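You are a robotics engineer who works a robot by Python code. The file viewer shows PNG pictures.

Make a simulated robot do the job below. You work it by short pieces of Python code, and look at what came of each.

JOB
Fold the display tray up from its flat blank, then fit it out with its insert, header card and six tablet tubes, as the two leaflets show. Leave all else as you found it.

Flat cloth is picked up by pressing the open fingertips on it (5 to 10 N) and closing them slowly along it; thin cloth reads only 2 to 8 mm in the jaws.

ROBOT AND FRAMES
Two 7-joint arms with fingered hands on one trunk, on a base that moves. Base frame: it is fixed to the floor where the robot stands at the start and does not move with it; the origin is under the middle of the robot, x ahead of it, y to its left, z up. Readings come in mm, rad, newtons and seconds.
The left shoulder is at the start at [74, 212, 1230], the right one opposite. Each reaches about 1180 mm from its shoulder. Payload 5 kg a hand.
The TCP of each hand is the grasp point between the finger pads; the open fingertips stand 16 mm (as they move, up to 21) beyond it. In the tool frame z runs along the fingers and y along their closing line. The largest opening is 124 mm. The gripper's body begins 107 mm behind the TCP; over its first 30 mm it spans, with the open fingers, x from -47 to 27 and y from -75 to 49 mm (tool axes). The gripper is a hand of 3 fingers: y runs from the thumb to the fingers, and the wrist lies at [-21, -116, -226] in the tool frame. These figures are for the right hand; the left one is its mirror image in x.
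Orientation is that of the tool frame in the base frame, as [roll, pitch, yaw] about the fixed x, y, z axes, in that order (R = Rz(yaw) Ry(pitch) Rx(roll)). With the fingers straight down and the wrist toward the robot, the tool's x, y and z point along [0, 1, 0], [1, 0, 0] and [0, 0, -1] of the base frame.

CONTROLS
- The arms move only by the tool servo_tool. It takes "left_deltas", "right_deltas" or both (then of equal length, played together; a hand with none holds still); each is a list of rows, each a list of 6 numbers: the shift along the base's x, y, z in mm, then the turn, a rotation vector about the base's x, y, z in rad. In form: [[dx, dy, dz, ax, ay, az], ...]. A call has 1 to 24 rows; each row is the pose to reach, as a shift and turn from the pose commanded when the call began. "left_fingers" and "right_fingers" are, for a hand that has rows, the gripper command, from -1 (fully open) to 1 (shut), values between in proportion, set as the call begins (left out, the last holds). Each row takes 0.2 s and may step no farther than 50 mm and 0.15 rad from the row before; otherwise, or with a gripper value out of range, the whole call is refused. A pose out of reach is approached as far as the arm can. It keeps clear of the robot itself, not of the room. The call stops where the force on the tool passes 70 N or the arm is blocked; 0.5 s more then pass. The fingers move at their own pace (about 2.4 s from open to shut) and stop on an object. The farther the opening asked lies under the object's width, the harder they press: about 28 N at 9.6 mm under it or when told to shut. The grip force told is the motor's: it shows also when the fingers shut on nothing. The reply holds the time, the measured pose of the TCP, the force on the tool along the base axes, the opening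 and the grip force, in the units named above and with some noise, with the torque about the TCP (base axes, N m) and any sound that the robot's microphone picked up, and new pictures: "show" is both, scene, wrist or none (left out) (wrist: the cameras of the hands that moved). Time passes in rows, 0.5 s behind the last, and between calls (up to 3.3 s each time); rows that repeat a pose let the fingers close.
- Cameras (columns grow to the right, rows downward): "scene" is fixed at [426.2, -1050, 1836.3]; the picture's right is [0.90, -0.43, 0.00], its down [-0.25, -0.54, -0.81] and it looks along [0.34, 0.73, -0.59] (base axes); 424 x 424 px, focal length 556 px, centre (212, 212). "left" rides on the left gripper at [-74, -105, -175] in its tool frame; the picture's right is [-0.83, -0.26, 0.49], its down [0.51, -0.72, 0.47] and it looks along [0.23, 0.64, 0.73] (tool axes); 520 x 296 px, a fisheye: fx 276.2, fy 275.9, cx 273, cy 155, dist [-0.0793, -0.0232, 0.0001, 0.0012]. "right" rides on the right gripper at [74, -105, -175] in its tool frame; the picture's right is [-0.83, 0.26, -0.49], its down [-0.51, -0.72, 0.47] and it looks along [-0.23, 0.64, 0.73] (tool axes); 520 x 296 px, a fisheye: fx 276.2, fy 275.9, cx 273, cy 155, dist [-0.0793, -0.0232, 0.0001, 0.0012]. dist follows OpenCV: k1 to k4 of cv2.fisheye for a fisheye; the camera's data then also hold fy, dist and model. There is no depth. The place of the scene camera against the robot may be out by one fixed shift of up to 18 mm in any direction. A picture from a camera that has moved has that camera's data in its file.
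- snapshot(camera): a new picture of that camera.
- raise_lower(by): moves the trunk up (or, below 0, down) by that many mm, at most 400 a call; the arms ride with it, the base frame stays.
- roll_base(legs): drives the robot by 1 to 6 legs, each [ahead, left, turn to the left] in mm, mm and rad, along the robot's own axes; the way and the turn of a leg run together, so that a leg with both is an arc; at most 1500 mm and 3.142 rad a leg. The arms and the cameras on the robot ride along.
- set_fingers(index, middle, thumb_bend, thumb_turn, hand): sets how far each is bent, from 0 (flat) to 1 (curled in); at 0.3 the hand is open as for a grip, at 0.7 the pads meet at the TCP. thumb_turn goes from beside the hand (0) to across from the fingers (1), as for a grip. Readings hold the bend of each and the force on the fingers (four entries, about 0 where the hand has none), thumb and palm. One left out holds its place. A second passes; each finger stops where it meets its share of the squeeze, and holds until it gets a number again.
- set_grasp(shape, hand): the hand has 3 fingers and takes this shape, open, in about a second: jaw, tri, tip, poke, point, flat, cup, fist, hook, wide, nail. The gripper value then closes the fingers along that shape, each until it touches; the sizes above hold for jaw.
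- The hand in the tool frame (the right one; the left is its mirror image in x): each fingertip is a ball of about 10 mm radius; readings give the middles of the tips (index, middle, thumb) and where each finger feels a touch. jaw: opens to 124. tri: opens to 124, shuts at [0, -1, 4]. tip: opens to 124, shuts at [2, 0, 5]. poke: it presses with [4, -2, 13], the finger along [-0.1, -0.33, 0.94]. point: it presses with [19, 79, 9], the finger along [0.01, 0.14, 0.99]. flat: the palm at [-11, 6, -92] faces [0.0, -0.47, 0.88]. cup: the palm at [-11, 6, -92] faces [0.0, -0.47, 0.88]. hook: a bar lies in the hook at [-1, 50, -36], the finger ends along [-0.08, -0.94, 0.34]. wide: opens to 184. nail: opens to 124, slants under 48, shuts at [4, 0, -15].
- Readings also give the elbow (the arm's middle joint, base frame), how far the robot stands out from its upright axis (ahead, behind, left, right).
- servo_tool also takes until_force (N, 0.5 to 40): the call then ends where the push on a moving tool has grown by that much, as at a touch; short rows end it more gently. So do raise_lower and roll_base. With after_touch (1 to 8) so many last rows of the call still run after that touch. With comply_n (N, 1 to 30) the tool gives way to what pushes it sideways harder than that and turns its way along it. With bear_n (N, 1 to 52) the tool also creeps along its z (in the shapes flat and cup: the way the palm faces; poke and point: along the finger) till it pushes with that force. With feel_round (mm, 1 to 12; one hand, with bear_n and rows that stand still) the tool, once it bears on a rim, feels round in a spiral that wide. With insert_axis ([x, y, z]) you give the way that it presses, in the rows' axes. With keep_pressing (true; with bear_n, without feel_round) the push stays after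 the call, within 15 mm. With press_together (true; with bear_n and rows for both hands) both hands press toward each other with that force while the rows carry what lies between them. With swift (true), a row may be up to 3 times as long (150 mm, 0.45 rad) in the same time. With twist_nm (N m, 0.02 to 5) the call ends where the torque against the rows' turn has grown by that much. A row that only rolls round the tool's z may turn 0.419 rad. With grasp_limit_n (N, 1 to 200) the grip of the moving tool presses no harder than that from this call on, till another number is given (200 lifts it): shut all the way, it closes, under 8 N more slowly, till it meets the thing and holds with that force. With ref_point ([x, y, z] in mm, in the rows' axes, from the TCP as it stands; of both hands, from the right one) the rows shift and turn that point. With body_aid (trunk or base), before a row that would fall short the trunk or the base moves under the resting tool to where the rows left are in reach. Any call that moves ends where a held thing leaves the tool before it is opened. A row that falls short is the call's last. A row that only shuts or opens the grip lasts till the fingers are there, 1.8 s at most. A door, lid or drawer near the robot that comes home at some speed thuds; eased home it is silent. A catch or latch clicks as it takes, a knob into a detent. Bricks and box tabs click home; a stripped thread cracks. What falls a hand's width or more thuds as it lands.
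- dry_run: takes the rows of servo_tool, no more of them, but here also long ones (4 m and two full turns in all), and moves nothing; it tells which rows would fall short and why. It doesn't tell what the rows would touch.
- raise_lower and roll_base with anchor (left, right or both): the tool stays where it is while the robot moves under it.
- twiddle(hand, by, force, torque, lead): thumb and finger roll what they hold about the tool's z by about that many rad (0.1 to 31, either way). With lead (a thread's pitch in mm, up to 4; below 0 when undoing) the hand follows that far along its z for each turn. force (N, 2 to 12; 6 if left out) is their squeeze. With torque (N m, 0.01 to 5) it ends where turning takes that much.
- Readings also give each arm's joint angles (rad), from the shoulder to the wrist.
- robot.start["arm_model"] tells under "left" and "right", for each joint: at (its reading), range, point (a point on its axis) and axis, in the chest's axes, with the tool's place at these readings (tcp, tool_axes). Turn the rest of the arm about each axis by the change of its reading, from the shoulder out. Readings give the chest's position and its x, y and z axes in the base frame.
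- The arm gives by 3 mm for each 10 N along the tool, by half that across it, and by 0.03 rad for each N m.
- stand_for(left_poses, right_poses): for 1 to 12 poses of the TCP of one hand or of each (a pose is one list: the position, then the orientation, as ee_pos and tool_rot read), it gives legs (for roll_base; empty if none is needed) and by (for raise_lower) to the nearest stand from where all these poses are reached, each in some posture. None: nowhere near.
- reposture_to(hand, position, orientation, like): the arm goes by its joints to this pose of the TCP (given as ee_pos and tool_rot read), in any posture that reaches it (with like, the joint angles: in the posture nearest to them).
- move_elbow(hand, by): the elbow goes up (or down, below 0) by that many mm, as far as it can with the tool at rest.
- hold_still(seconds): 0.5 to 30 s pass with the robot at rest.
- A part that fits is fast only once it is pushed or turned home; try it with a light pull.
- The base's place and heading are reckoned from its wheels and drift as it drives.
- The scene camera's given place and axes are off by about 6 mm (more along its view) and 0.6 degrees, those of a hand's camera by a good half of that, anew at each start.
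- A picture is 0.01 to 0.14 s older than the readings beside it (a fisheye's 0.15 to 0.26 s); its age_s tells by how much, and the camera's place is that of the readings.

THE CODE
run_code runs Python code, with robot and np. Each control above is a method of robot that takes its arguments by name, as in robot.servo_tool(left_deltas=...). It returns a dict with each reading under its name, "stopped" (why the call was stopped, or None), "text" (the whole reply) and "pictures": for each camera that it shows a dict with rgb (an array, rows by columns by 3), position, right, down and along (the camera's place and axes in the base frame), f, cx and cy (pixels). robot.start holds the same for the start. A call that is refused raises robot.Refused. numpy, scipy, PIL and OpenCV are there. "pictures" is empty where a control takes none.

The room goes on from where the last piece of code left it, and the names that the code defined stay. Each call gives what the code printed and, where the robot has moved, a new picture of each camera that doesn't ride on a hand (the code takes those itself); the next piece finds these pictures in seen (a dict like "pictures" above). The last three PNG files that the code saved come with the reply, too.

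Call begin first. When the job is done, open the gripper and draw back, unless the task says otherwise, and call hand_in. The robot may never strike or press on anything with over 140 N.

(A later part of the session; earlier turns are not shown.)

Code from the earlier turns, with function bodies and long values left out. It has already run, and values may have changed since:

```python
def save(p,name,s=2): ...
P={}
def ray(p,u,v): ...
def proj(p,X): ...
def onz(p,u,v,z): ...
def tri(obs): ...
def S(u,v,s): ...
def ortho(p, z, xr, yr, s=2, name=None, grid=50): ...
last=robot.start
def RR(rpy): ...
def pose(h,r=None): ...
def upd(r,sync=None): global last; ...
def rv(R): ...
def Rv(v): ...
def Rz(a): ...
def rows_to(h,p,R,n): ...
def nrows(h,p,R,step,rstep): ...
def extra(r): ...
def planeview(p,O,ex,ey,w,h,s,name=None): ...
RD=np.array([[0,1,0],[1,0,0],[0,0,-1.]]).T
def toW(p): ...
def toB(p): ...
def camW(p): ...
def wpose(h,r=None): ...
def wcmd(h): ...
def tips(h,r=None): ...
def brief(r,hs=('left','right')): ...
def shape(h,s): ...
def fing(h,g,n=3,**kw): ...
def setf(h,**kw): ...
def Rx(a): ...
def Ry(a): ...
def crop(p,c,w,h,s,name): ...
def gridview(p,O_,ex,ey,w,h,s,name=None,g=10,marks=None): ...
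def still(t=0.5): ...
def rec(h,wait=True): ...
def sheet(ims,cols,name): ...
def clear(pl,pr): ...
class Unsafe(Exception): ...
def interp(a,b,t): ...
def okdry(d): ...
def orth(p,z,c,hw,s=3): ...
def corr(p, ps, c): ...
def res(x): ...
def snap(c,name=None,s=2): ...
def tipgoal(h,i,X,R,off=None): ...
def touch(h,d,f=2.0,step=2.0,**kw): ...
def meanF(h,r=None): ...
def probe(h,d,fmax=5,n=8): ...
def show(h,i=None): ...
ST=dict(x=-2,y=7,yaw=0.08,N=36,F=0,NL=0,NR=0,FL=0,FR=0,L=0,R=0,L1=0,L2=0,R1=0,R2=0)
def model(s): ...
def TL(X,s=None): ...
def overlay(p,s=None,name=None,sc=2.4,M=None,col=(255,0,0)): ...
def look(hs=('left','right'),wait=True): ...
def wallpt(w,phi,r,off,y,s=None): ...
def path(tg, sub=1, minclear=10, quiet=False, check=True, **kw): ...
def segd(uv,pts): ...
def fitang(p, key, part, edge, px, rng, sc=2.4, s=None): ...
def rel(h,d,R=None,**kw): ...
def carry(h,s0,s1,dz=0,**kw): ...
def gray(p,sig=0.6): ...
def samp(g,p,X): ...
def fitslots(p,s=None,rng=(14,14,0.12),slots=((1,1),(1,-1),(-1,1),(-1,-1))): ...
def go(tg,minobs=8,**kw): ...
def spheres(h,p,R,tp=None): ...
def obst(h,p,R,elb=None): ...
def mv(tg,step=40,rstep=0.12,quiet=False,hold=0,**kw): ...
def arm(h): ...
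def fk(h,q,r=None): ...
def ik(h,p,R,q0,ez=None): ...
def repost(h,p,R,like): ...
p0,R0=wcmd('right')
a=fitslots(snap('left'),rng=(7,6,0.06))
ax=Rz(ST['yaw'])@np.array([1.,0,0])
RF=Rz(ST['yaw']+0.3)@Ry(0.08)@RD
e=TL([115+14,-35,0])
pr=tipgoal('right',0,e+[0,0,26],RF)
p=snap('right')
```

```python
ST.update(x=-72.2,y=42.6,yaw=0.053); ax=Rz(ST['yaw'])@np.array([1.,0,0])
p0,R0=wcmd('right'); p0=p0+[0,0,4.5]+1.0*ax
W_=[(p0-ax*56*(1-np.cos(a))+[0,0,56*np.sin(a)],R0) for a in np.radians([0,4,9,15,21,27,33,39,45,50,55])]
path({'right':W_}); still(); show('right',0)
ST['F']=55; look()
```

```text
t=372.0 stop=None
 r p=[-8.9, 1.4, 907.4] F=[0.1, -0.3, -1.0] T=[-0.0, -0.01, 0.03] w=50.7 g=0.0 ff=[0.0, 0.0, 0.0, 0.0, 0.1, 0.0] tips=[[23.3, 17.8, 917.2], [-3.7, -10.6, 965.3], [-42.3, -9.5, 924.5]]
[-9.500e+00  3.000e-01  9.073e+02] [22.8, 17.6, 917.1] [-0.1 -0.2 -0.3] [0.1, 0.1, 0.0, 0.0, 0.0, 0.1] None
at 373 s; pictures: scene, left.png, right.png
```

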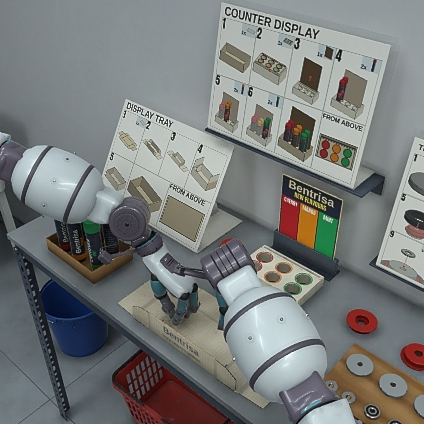

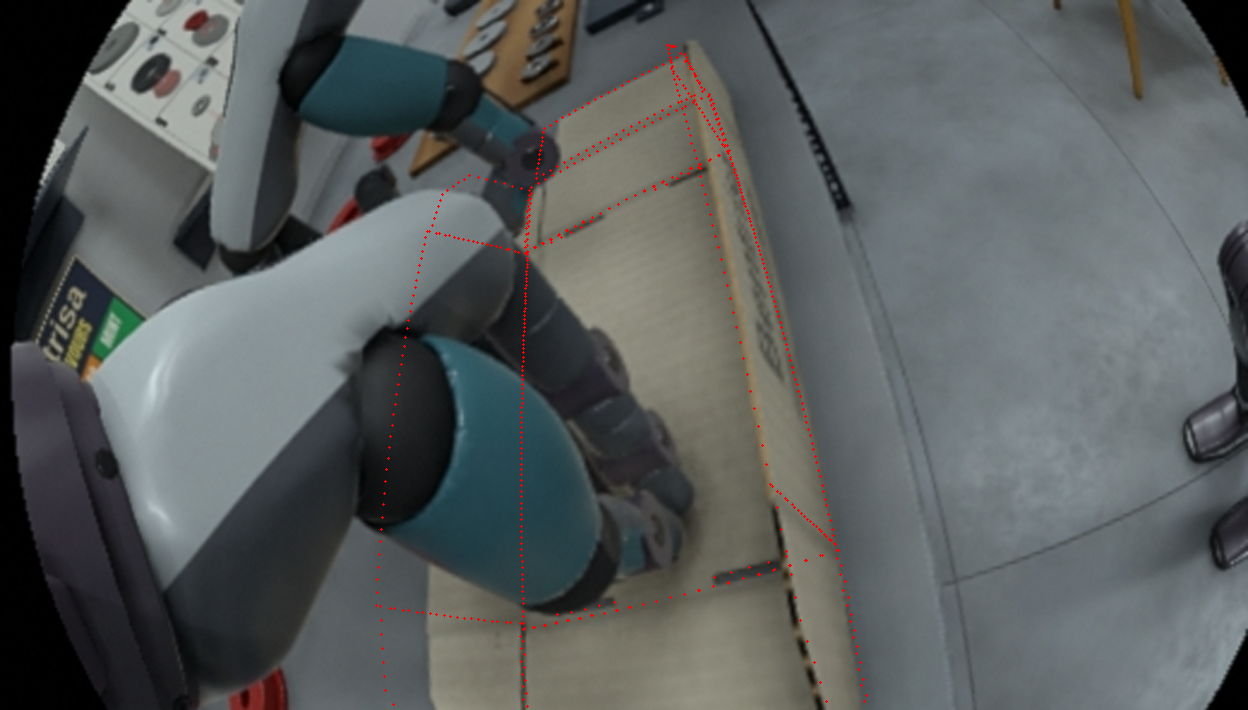

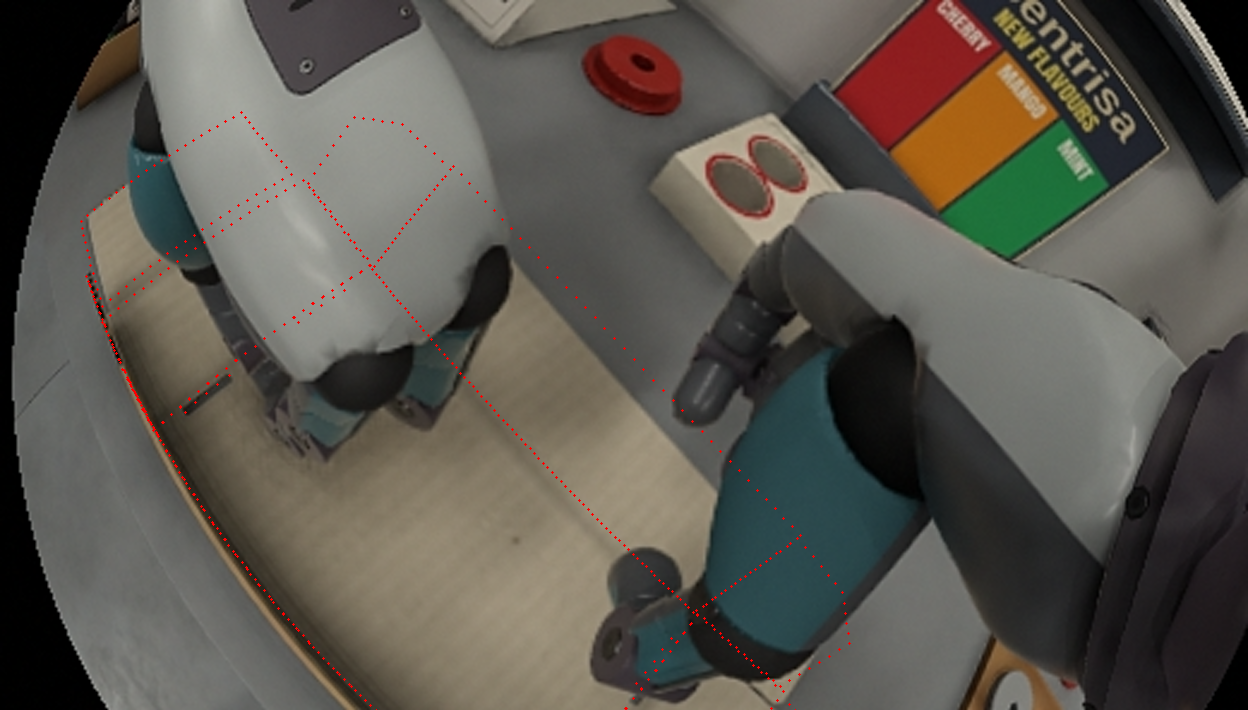

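```python
ST['F']=0
rel('right',[10,-90,50],Rz(0.15)@RD,step=15,quiet=True)
shape('right','hook'); still(1.5); print(last['right_fingertips'],last['right_bend'])
a=fitslots(snap('left'),rng=(7,6,0.09)); print(a); ST.update(x=a[0][0],y=a[0][1]-1.5,yaw=a[0][2])
look()
```

```text
[[12.2, 42.4, -20.5], [-13.9, 47.1, -11.7], [61.9, 58.8, -50.6]] [0.59, 0.52, 0.77, 0.13]
(array([-7.3319e+01,  4.2710e+01, -1.0000e-03]), array([0.23, 0.23, 0.46, 0.41]))
at 378 s; pictures: scene, left.png, right.png
```

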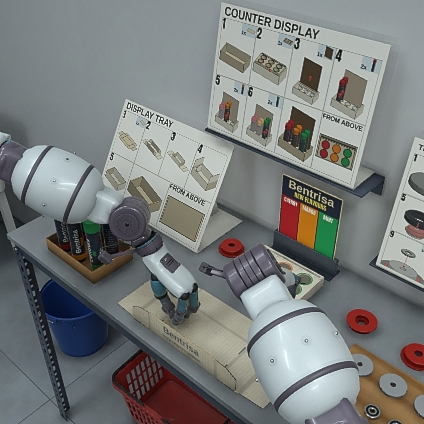

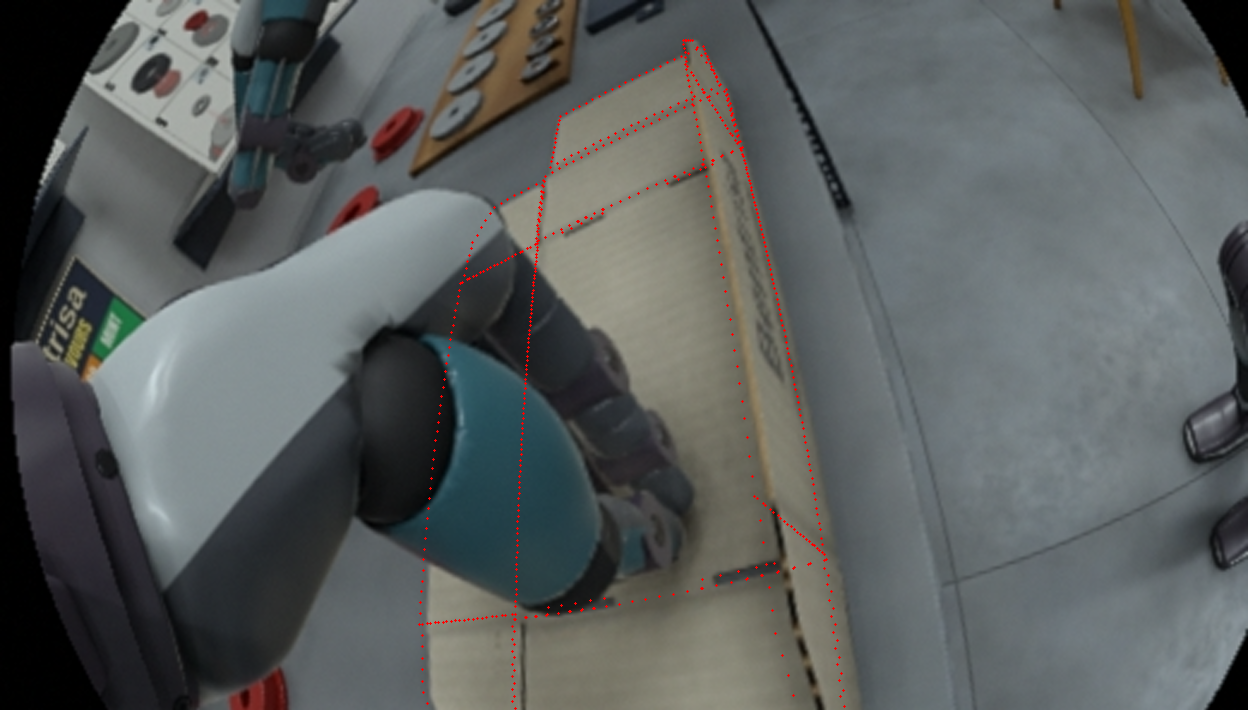

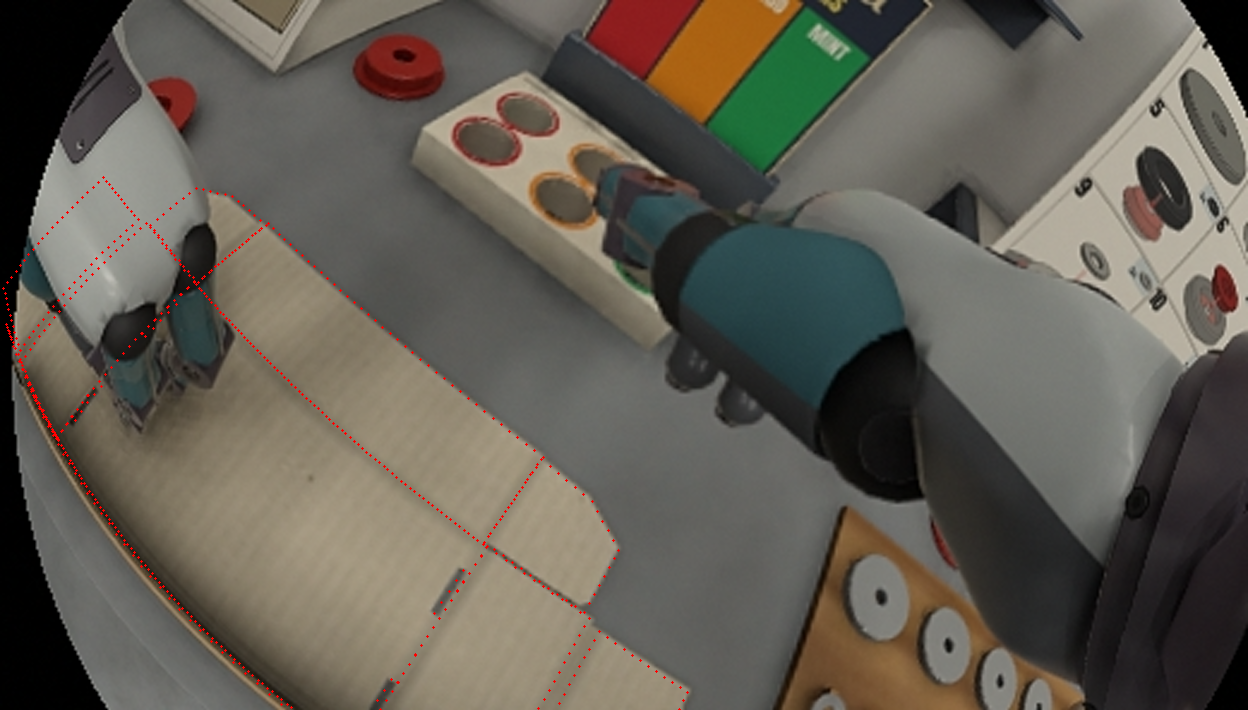

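```python
ST.update(x=-73.5,y=41.5,yaw=0.005); ax=Rz(ST['yaw'])@np.array([1.,0,0])
RF=Rz(ST['yaw']+0.1)@Ry(0.15)@RD
e=TL([115+16,-45,0]); pr=tipgoal('right',1,e+[0,0,26],RF)
print(clear(wcmd('left'),(pr,RF)))
go({'right':(pr+[0,0,40],RF)},step=15,quiet=True)
go({'right':(pr,RF)},step=8,quiet=True)
go({'right':(pr+[0,0,-13],RF)},step=3,quiet=True)
def probe(h,d,fmax=5,n=8):
    d=np.array(d,float)
    for k in range(n):
        p,R=wcmd(h); go({h:(p+d,None)},quiet=True,check=False); still()
        F=meanF(h); print(wcmd(h)[0].round(1).tolist(),tips(h).round(1).tolist(),F.round(1).tolist(),last[h+'_finger forces'],last.get(h+'_touch'),extra(last))
        if -F@d/np.linalg.norm(d)>fmax: break
np.set_printoptions(suppress=True)
probe('right',[0,0,-1],4,10); print(last['right_fingertips'])
probe('right',-1.5*ax,6,12); print(last['right_fingertips'])
```

```text
(np.float64(39.22150669833238), 'palm', 'cam')
[8.2, 5.9, 868.5] [[50.4, 22.2, 881.3], [56.8, -3.3, 872.0], [65.2, 74.0, 908.6]] [0.2, 0.0, -0.0] [0.0, 0.1, 0.0, 0.0, 0.1, 0.0] None 
[8.2, 5.9, 867.5] [[49.6, 23.3, 882.2], [55.9, -2.2, 872.8], [64.3, 75.1, 909.5]] [-0.1, 0.2, -0.0] [0.0, 0.0, 0.2, 0.0, 0.0, 0.0] None 
[8.2, 5.9, 866.5] [[50.9, 23.2, 880.4], [57.3, -2.3, 871.0], [65.7, 75.0, 907.7]] [0.1, -0.4, 0.5] [0.0, 0.1, 0.1, 0.0, 0.0, 0.0] None 
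[8.2, 5.9, 865.5] [[50.9, 23.1, 880.4], [57.2, -2.4, 871.0], [65.6, 74.9, 907.7]] [-0.1, 0.1, -0.2] [0.0, 0.1, 0.0, 0.1, 0.0, 0.0] None 
[8.2, 5.9, 864.5] [[51.9, 24.3, 878.4], [58.2, -1.2, 869.0], [66.7, 76.1, 905.7]] [0.3, 0.1, -0.4] [0.0, 0.1, 0.0, 0.0, 0.0, 0.1] None 
[8.2, 5.9, 863.5] [[51.6, 23.7, 877.1], [58.2, -2.0, 868.7], [66.5, 75.4, 904.6]] [0.4, 0.4, 1.2] [0.0, 1.3, 0.1, 0.1, 0.0, 0.0] [None, [-14.0, 48.0, -3.1], None] 
[8.2, 5.9, 862.5] [[51.5, 24.4, 877.1], [56.9, -1.2, 868.5], [66.2, 76.1, 904.5]] [0.2, -0.5, 3.4] [0.0, 3.6, 0.0, 0.0, 0.0, 0.1] [None, [-13.5, 46.4, -4.2], None] 
[8.2, 5.9, 861.5] [[51.2, 24.3, 878.0], [56.4, -1.4, 868.7], [65.9, 76.0, 905.5]] [-1.0, 0.1, 5.1] [0.0, 5.0, 0.0, 0.0, 0.0, 0.1] [None, [-13.9, 46.6, -3.8], None] 
[[12.2, 42.4, -20.5], [-13.9, 46.0, -11.6], [61.9, 58.8, -50.6]]
[6.7, 5.9, 861.5] [[50.1, 24.0, 878.8], [57.0, -2.5, 869.9], [64.8, 75.6, 906.3]] [0.6, 0.2, 5.0] [0.1, 4.8, 0.0, 0.1, 0.0, 0.0] [None, [-14.1, 49.0, -3.5], None] 
[5.2, 5.9, 861.5] [[49.0, 23.2, 877.7], [55.2, -3.2, 868.1], [63.6, 75.0, 905.1]] [1.1, 0.2, 3.9] [0.0, 4.1, 0.0, 0.1, 0.0, 0.0] [None, [-14.8, 49.6, -2.9], None] 
[3.7, 5.9, 861.5] [[46.3, 23.3, 878.2], [51.6, -2.6, 868.7], [61.1, 74.9, 905.7]] [1.3, -0.9, 4.6] [0.0, 4.8, 0.0, 0.0, 0.0, 0.0] [None, [-14.0, 47.2, -2.7], None] 
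[2.2, 5.9, 861.5] [[45.1, 24.6, 877.9], [49.8, -2.3, 868.9], [59.8, 76.3, 905.2]] [1.6, 0.3, 4.4] [0.0, 4.7, 0.0, 0.0, 0.0, 0.1] [None, [-15.8, 47.5, -2.7], None] 
[0.7, 5.9, 861.5] [[44.5, 23.1, 879.0], [51.2, -2.5, 870.4], [59.2, 74.9, 906.3]] [1.6, -0.4, 5.2] [0.0, 5.0, 0.0, 0.1, 0.0, 0.0] [None, [-13.6, 47.7, -2.2], None] 
[-0.8, 5.9, 861.5] [[43.8, 24.4, 876.9], [50.1, -2.4, 868.3], [58.3, 76.2, 904.3]] [2.0, 0.9, 6.0] [0.1, 6.2, 0.0, 0.1, 0.0, 0.0] [None, [-14.9, 47.5, -3.4], None] 
[-2.3, 5.9, 861.5] [[42.7, 23.9, 879.3], [49.5, -1.5, 869.7], [57.4, 75.6, 906.8]] [3.1, -1.1, 5.6] [0.1, 6.7, 0.1, 0.1, 0.0, 0.0] [None, [-13.0, 47.5, -3.1], None] 
[-3.8, 5.9, 861.5] [[40.4, 23.9, 878.0], [47.2, -1.9, 869.5], [54.9, 75.7, 905.4]] [6.4, 0.1, 5.2] [0.1, 9.5, 0.1, 0.0, 0.1, 0.0] [None, [-12.1, 46.2, -2.4], None] 
[[12.2, 42.4, -20.5], [-14.2, 47.3, -12.6], [61.9, 58.8, -50.6]]
at 400 s; pictures: scene
```

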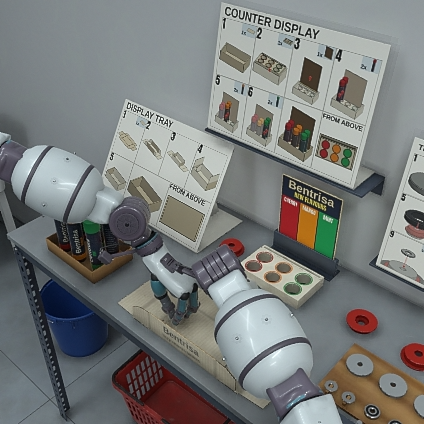

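```python
rel('right',[10,0,6],step=3,quiet=True)
RF=Rz(ST['yaw']+0.1)@Ry(-0.03)@RD
e=TL([115+13,-45,0]); pr=tipgoal('right',1,e+[0,0,14],RF)
go({'right':(pr,RF)},step=3,rstep=0.04,quiet=True)
go({'right':(pr+[0,0,-3],RF)},step=3,quiet=True)
probe('right',[0,0,-1],4,10); print(last['right_fingertips'])
probe('right',-1.5*ax,6,12); print(last['right_fingertips'])
```

```text
[8.1, 5.6, 856.8] [[48.3, 23.9, 879.1], [55.7, -1.4, 872.3], [58.1, 75.0, 909.6]] [-0.4, 0.0, 0.0] [0.0, 0.0, 0.1, 0.1, 0.0, 0.0] None 
[8.1, 5.6, 855.8] [[47.7, 23.0, 877.9], [55.1, -2.2, 871.1], [57.5, 74.2, 908.4]] [-0.0, -0.0, -0.1] [0.1, 0.0, 0.0, 0.0, 0.1, 0.0] None 
[8.1, 5.6, 854.8] [[47.5, 23.2, 877.8], [55.0, -3.2, 869.9], [56.9, 74.4, 908.4]] [0.2, 0.2, 2.5] [0.0, 2.6, 0.0, 0.0, 0.1, 0.0] [None, [-10.7, 41.0, -2.3], None] 
[8.1, 5.6, 853.8] [[47.5, 22.8, 878.0], [54.8, -5.0, 869.2], [57.0, 74.0, 908.6]] [1.1, 0.2, 4.6] [0.0, 4.7, 0.0, 0.0, 0.0, 0.1] [None, [-13.3, 41.3, -3.2], None] 
[[12.2, 42.4, -20.5], [-16.2, 46.2, -11.4], [61.9, 58.8, -50.6]]
[6.6, 5.6, 853.8] [[45.7, 22.8, 878.6], [53.0, -2.8, 869.8], [55.2, 74.0, 909.2]] [1.8, -0.2, 5.1] [0.0, 5.2, 0.0, 0.0, 0.1, 0.1] [None, [-13.3, 41.4, -2.9], None] 
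[5.1, 5.6, 853.8] [[45.4, 22.6, 878.8], [52.1, -3.9, 870.7], [54.9, 73.8, 909.4]] [1.8, 0.6, 5.3] [0.0, 5.2, 0.0, 0.0, 0.0, 0.1] [None, [-13.0, 40.4, -2.3], None] 
[3.6, 5.6, 853.8] [[43.2, 22.0, 877.5], [50.4, -3.7, 870.4], [52.8, 73.2, 908.1]] [1.3, -0.1, 4.1] [0.1, 4.4, 0.1, 0.0, 0.0, 0.0] [None, [-13.3, 40.1, -2.8], None] 
[2.1, 5.6, 853.8] [[41.1, 24.5, 878.2], [48.9, -1.6, 869.7], [50.6, 75.6, 908.9]] [1.4, -0.1, 5.6] [0.1, 6.0, 0.1, 0.0, 0.0, 0.0] [None, [-12.5, 41.5, -3.0], None] 
[0.6, 5.6, 853.8] [[39.5, 23.2, 877.6], [47.4, -2.0, 870.7], [49.1, 74.3, 908.3]] [1.9, 0.1, 6.2] [0.1, 5.4, 0.0, 0.0, 0.0, 0.1] [None, [-12.8, 41.2, -3.7], None] 
[-0.9, 5.6, 853.8] [[38.9, 23.2, 878.6], [47.2, -2.5, 871.4], [48.4, 74.5, 909.1]] [2.8, 0.9, 5.5] [0.0, 6.8, 0.0, 0.0, 0.0, 0.1] [None, [-12.2, 40.9, -3.0], None] 
[-2.4, 5.5, 853.8] [[38.0, 22.3, 876.7], [46.2, -2.8, 869.0], [47.4, 73.5, 907.3]] [5.0, -0.5, 5.0] [0.0, 9.5, 0.1, 0.0, 0.0, 0.0] [None, [-12.1, 42.5, -2.8], None] 
[-3.9, 5.5, 853.8] [[37.7, 23.2, 876.9], [45.2, -3.2, 868.5], [47.3, 74.4, 907.5]] [7.3, -0.0, 4.4] [0.0, 12.9, 0.1, 0.0, 0.0, 0.0] [None, [-12.8, 41.7, -4.0], None] 
[[12.2, 42.4, -20.5], [-14.8, 46.6, -11.8], [61.9, 58.8, -50.6]]
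at 416 s; pictures: scene
```

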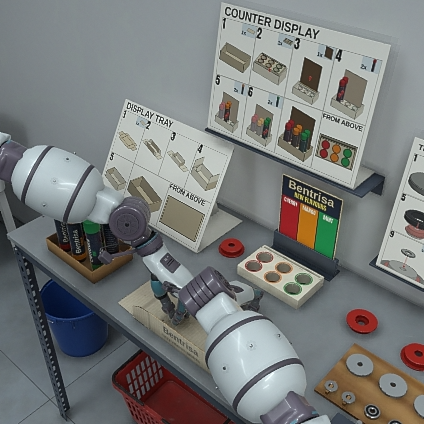

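```python
p0,R0=wcmd('right')
for ph in [0,5,12,20,28,36,44,52]:
    a=np.radians(ph)
    go({'right':(p0-ax*56*(1-np.cos(a))+[0,0,56*np.sin(a)+2.0],None)},quiet=True,step=4); print(ph,end=' '); show('right',1)
    if last['right_finger forces'][1]<0.4: break
look()
```

```text
0 [ -3.9   5.5 855.8] [44.9, -4.9, 870.5] [ 7.1 -0.5  3. ] [0.0, 11.4, 0.1, 0.1, 0.0, 0.1] [None, [-12.2, 41.8, -2.4], None] 
5 [ -4.1   5.5 860.7] [42.3, -5.3, 872.7] [ 6.6 -1.8 -0.3] [0.1, 10.4, 0.0, 0.1, 0.0, 0.0] [None, [-10.8, 39.6, -3.2], None] 
12 [ -5.1   5.5 867.5] [41.3, -5.7, 880.1] [ 6.  -1.5  0.5] [0.1, 9.5, 0.0, 0.0, 0.0, 0.0] [None, [-12.2, 39.1, -3.8], None] 
20 [ -7.3   5.5 875. ] [40.2, -5.5, 888.1] [ 4.8 -2.4 -0.1] [0.0, 8.7, 0.0, 0.1, 0.0, 0.0] [None, [-11.5, 40.5, -5.5], None] 
28 [-10.5   5.5 882.1] [37.3, -4.9, 893.3] [ 3.4 -2.9  0.4] [0.0, 7.6, 0.1, 0.1, 0.1, 0.0] [None, [-9.7, 41.3, -3.1], None] 
36 [-14.6   5.5 888.7] [32.1, -6.0, 902.7] [5.1 0.2 0.2] [0.0, 7.1, 0.0, 0.0, 0.0, 0.0] [None, [-10.8, 40.0, -3.8], None] 
44 [-19.6   5.5 894.7] [27.4, -4.6, 908.3] [ 4.6 -1.4  1.3] [0.0, 5.8, 0.1, 0.0, 0.1, 0.0] [None, [-11.1, 40.9, -6.0], None] 
52 [-25.4   5.4 900. ] [21.9, -5.2, 913.3] [ 4.3 -0.2  0.6] [0.0, 5.6, 0.1, 0.1, 0.1, 0.0] [None, [-11.4, 41.1, -3.7], None]
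at 423 s; pictures: scene, left.png, right.png
```

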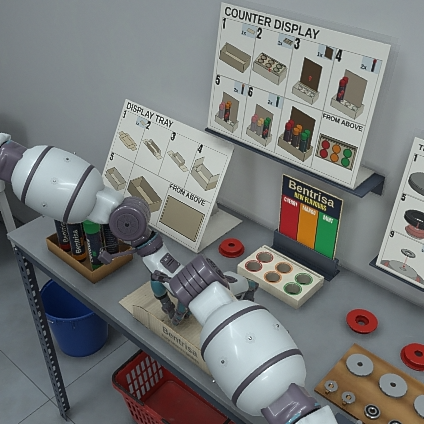

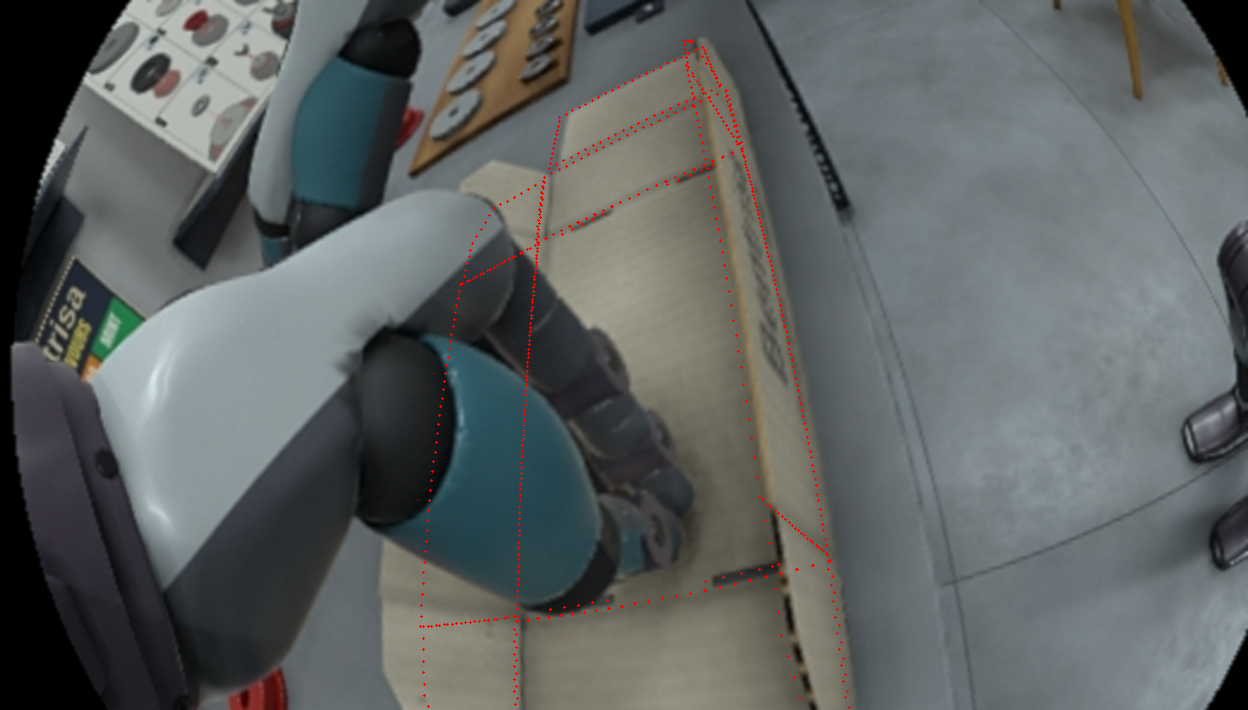

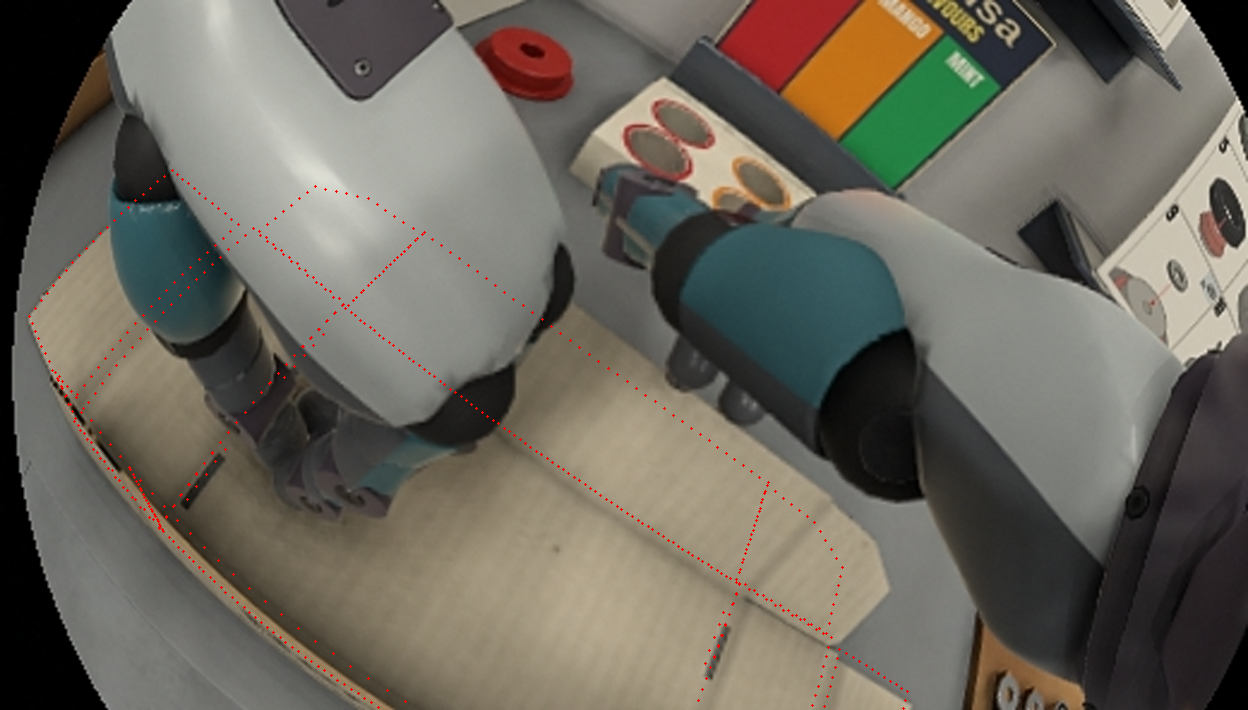

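```python
for ph in [60,68,75]:
    a=np.radians(ph); rr=57
    go({'right':(p0-ax*(56-rr*np.cos(a))+[0,0,rr*np.sin(a)+2.0],None)},quiet=True,step=4); print(ph,end=' '); show('right',1)
    if last['right_finger forces'][1]<0.4: break
rel('right',[8,0,14],step=3,quiet=True); rel('right',[20,-70,40],step=12,quiet=True)
shape('right','poke'); still(1.5)
a=fitslots(snap('left'),rng=(7,6,0.09)); print(a); ST.update(x=a[0][0],y=a[0][1]-1.5,yaw=a[0][2])
def press(h,f,n=12,dz=1.5):
    for k in range(n):
        F=meanF(h)[2]
        if F>f-1: break
        rel(h,[0,0,-(dz if F<1.5 else min(4,max(0.8,(f-F)/2.6)))],quiet=True,check=False,step=4,hold=2)
    show(h)
rel('left',[0,0,22],step=4,quiet=True)
RL=Rz(ST['yaw'])@Rz(-1.5)@RD
go({'left':(TL([-20,74,22]),RL)},step=6,quiet=True); go({'left':(TL([-20,74,16]),RL)},step=3,quiet=True); still()
press('left',15); arm('left')
ST['F']=45; look(); print(fitslots(P['left'],rng=(7,6,0.09)),fitslots(P['right'],rng=(7,6,0.09)))
```

```text
60 [-31.4   5.4 905.2] [16.7, -3.6, 918.2] [ 2.5 -1.2 -0.2] [0.0, 4.1, 0.1, 0.0, 0.1, 0.1] [None, [-11.2, 40.5, -4.0], None] 
68 [-38.6   5.4 908.7] [9.5, -2.7, 920.4] [ 2.4 -2.1  0.7] [0.0, 2.5, 0.1, 0.0, 0.1, 0.0] [None, [-10.3, 39.9, -4.3], None] 
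75 [-45.2   5.3 910.9] [2.3, -2.9, 923.3] [ 1.3 -0.4 -0.5] [0.0, 2.2, 0.1, 0.1, 0.0, 0.1] [None, [-10.4, 40.3, -3.0], None] 
(array([-75.205,  42.318,  -0.02 ]), array([0.24, 0.35, 0.47, 0.36]))
[-93.7 115.2 869.6] [[-100.6, 109.9, 872.6], [-93.1, 121.6, 874.4]] [-0.9  1.7 15.3] [0.0, 0.0, 0.0, 0.0, 0.1, 0.0] None 
left [2.29, 0.85, -2.077, 1.899, 2.075, -0.672, -0.803] [-324.  564. 1264.] (60.26580879663558, 'fore130', 'tubes')
(array([-75.488,  43.519,   0.   ]), array([ 0.4 , -0.07,  0.47,  0.35])) (array([-77.871,  38.967,  -0.011]), array([-0.09,  0.45,  0.31,  0.04]))
at 438 s; pictures: scene, left.png, right.png
```

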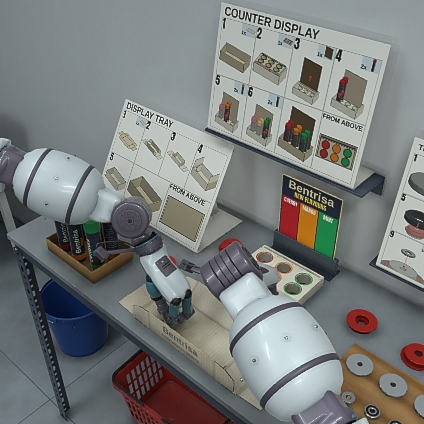

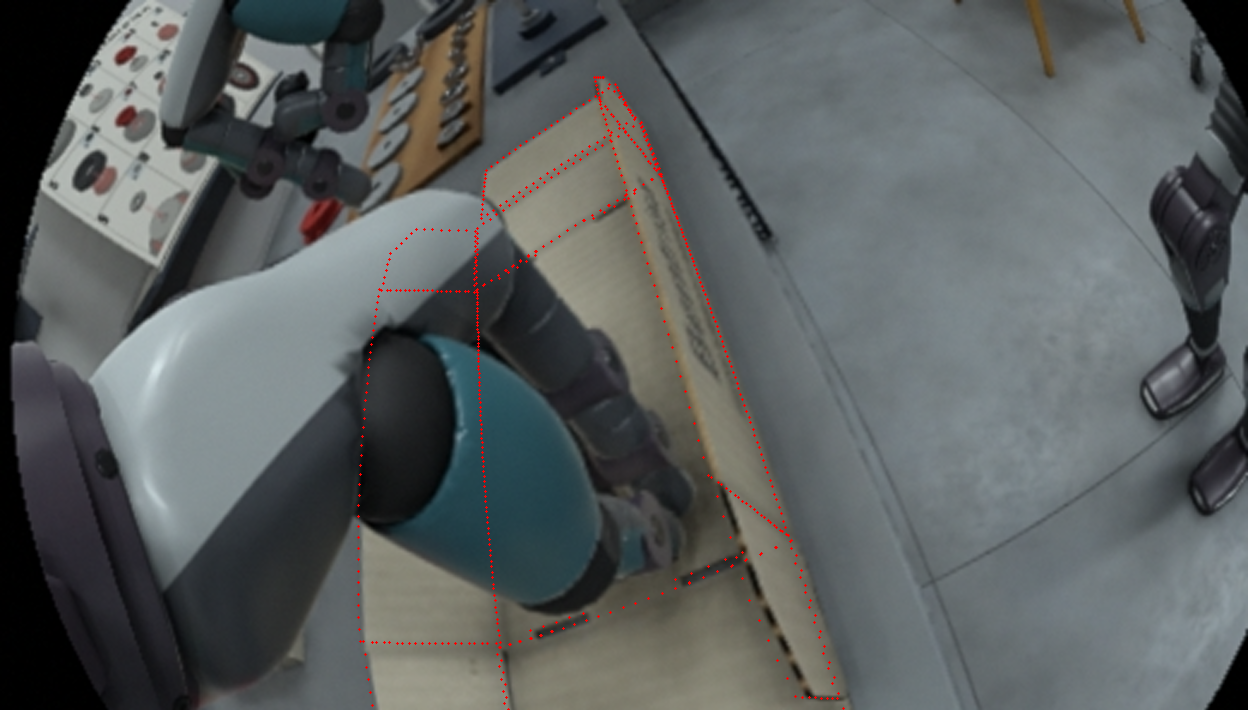

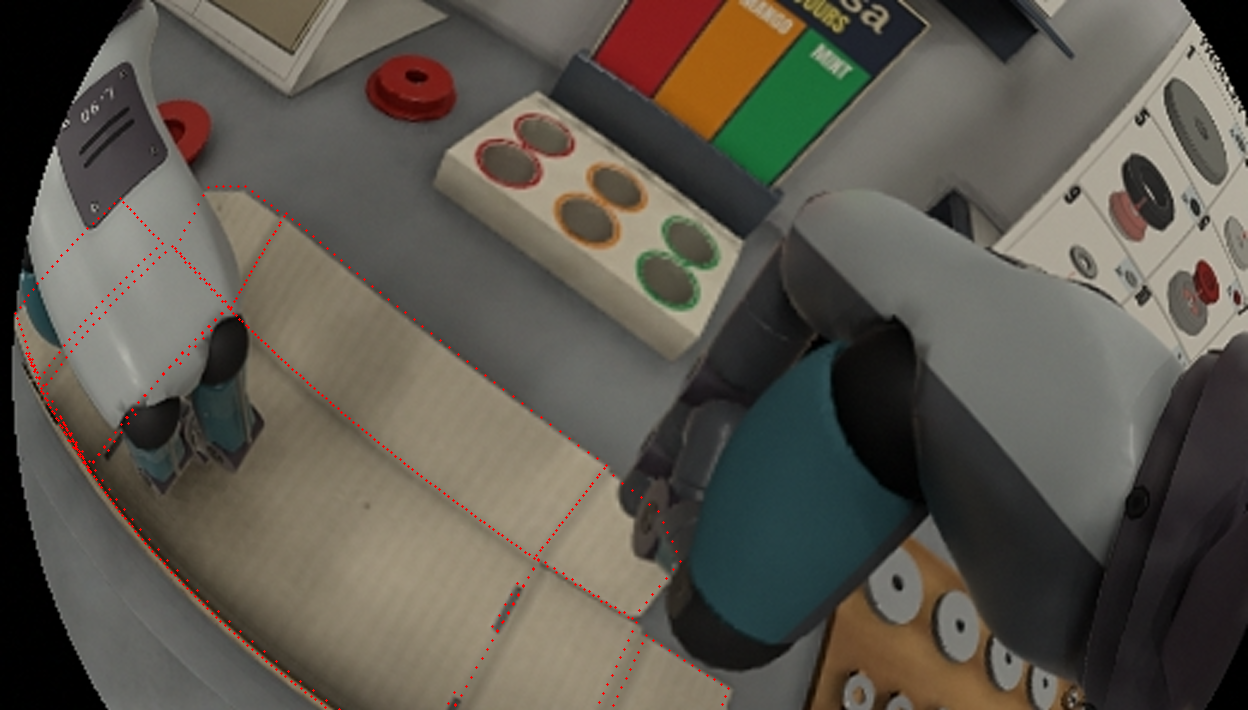

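```python
ST.update(x=-76,y=41,yaw=-0.012)
RF=Rz(ST['yaw']+0.45)@Ry(0.25)@RD
s0=wallpt('F',42,46,-11,-55)
go({'right':(tipgoal('right',0,s0+[22,0,60],RF),RF)},quiet=True,step=15)
go({'right':(tipgoal('right',0,s0+[22,0,0],RF),RF)},step=8,quiet=True)
go({'right':(tipgoal('right',0,s0,RF),RF)},step=5); arm('right')
path({'right':[(tipgoal('right',0,wallpt('F',a,46,-9.7,-55),RF),RF) for a in np.arange(44,129,4)]})
still(); show('right',0); ST['F']=126; overlay(snap('right'),name='a.png')
path({'right':[(tipgoal('right',0,wallpt('F',a,46,-9.7,-55),RF),RF) for a in np.arange(124,70,-4)]},quiet=True)
rel('right',[5,-10,50],step=10,quiet=True); rel('right',[-10,-50,20],quiet=True)
ST['F']=90; look()
```

```text
t=444.5 stop=None
 r p=[25.7, -18.5, 889.1] F=[1.4, 1.1, 0.7] T=[-0.0, 0.04, 0.0] w=0.4 g=0.1 ff=[1.3, 0.0, 0.0, 0.0, 0.0, 0.0] tips=[[24.0, -14.9, 885.3], [40.2, -25.7, 946.1], [29.7, -6.9, 938.3]]
right [1.707, 0.553, -1.213, 1.689, 1.044, -1.424, 0.597] [-265. -421. 1066.] (82.54625323244917, 'fore260', 'jig')
t=449.5 stop=None
 r p=[-38.4, -18.4, 907.6] F=[0.9, -0.4, 2.0] T=[0.01, -0.02, 0.0] w=0.4 g=0.1 ff=[2.5, 0.0, 0.0, 0.0, 0.1, 0.1] tips=[[-40.2, -14.8, 903.8], [-24.1, -25.7, 964.6], [-34.6, -6.9, 956.8]]
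[-36.6 -18.1 907. ] [-40.9, -14.8, 903.3] [ 1.5 -0.1  1.8] [2.5, 0.0, 0.0, 0.0, 0.0, 0.1] [[8.3, -4.8, 8.3], None, None]
at 456 s; pictures: scene, a.png, left.png, right.png
```

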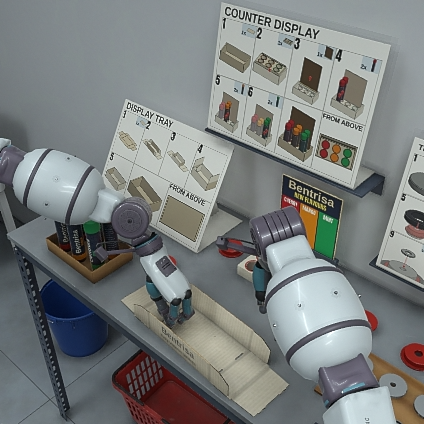

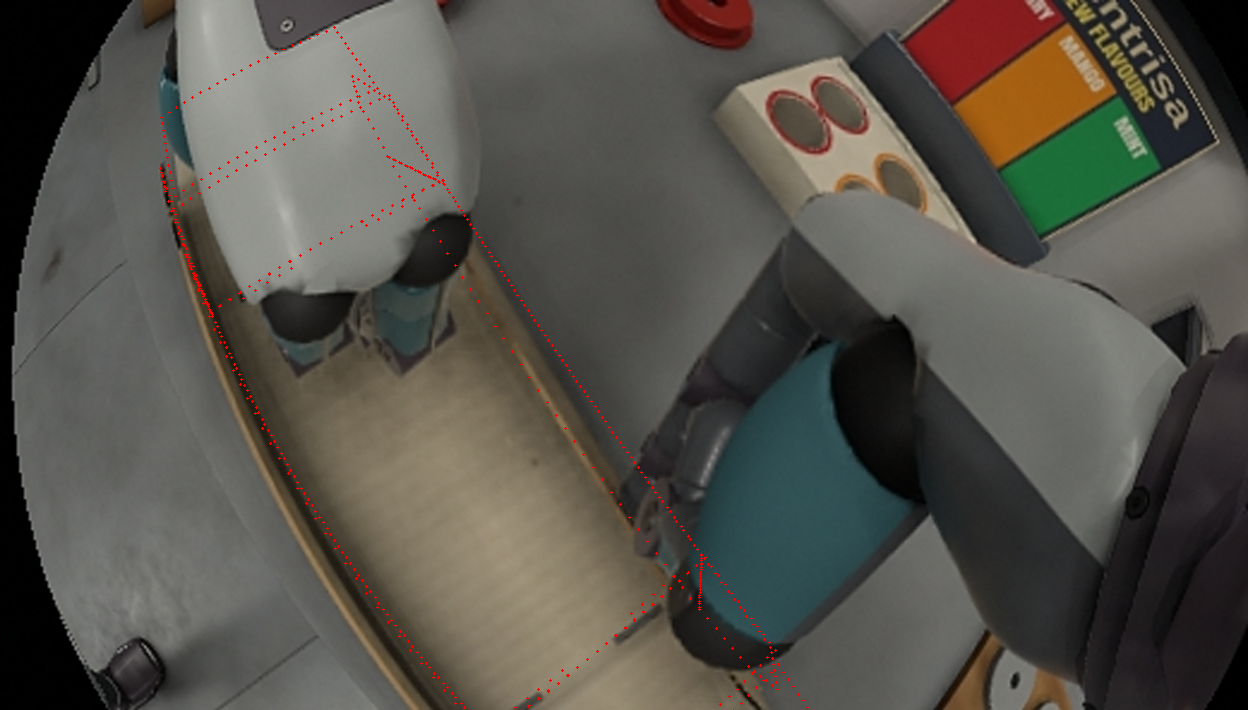

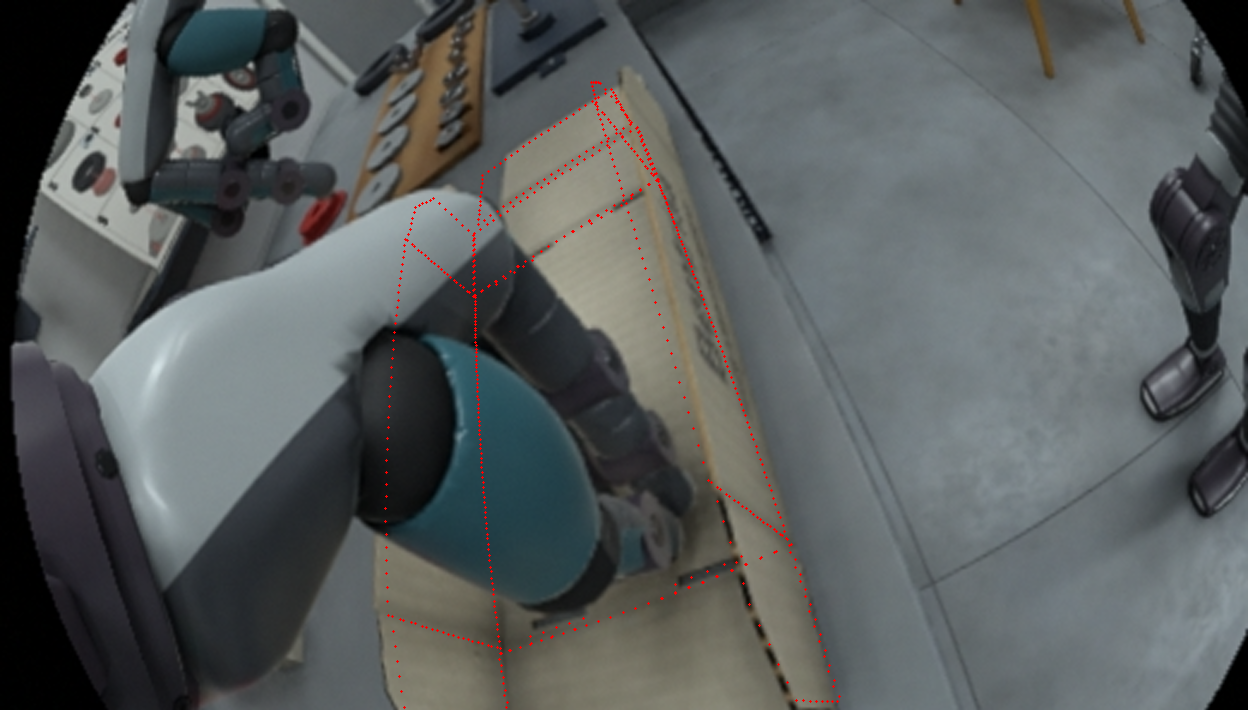

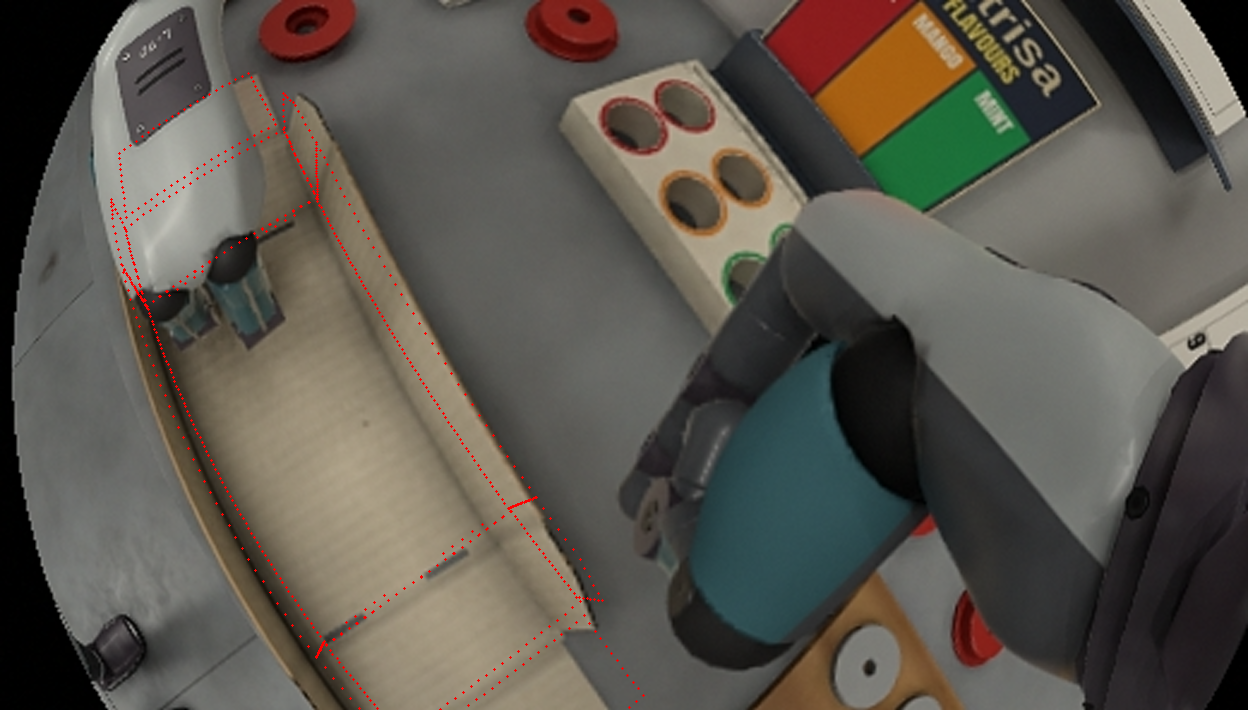

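```python
rel('left',[0,0,22],step=4,quiet=True); rel('left',[0,10,70],step=12,quiet=True)
go({'left':([-50,200,1010],Rz(-0.9)@RD),'right':([-40,-130,1010],Rz(0.9)@RD)},quiet=True)
fing('left',-0.6,8); print(last['left_fingertips'])
ST.update(x=-80,y=39,yaw=-0.08); still()
def refit(hs=('left','right'),rng=(10,9,0.09),slots=((1,1),(1,-1),(-1,1),(-1,-1)),save_=True):
    Q=[]
    for h in hs:
        a=fitslots(snap(h),rng=rng,slots=slots); print(h,a)
        if (a[1]>0.2).sum()>=2: Q.append(a[0]+([0,-1.5,0] if h=='left' else [0,1.5,0]))
    if Q: q=np.mean(Q,0); ST.update(x=float(q[0]),y=float(q[1]),yaw=float(q[2]))
    print({k:round(ST[k],3) for k in ('x','y','yaw')})
    if save_:
        for h in hs: overlay(P[h],name=h+'.png')
refit()
```

```text
[[-8.0, 59.6, 5.0], [15.4, 59.2, 5.3], [0.8, -61.0, 3.2]]
left (array([-83.538,  39.331,  -0.071]), array([0.38, 0.24, 0.38, 0.33]))
right (array([-82.517,  38.047,  -0.069]), array([0.28, 0.37, 0.33, 0.44]))
{'x': -83.028, 'y': 38.689, 'yaw': -0.07}
at 465 s; pictures: scene, left.png, right.png
```

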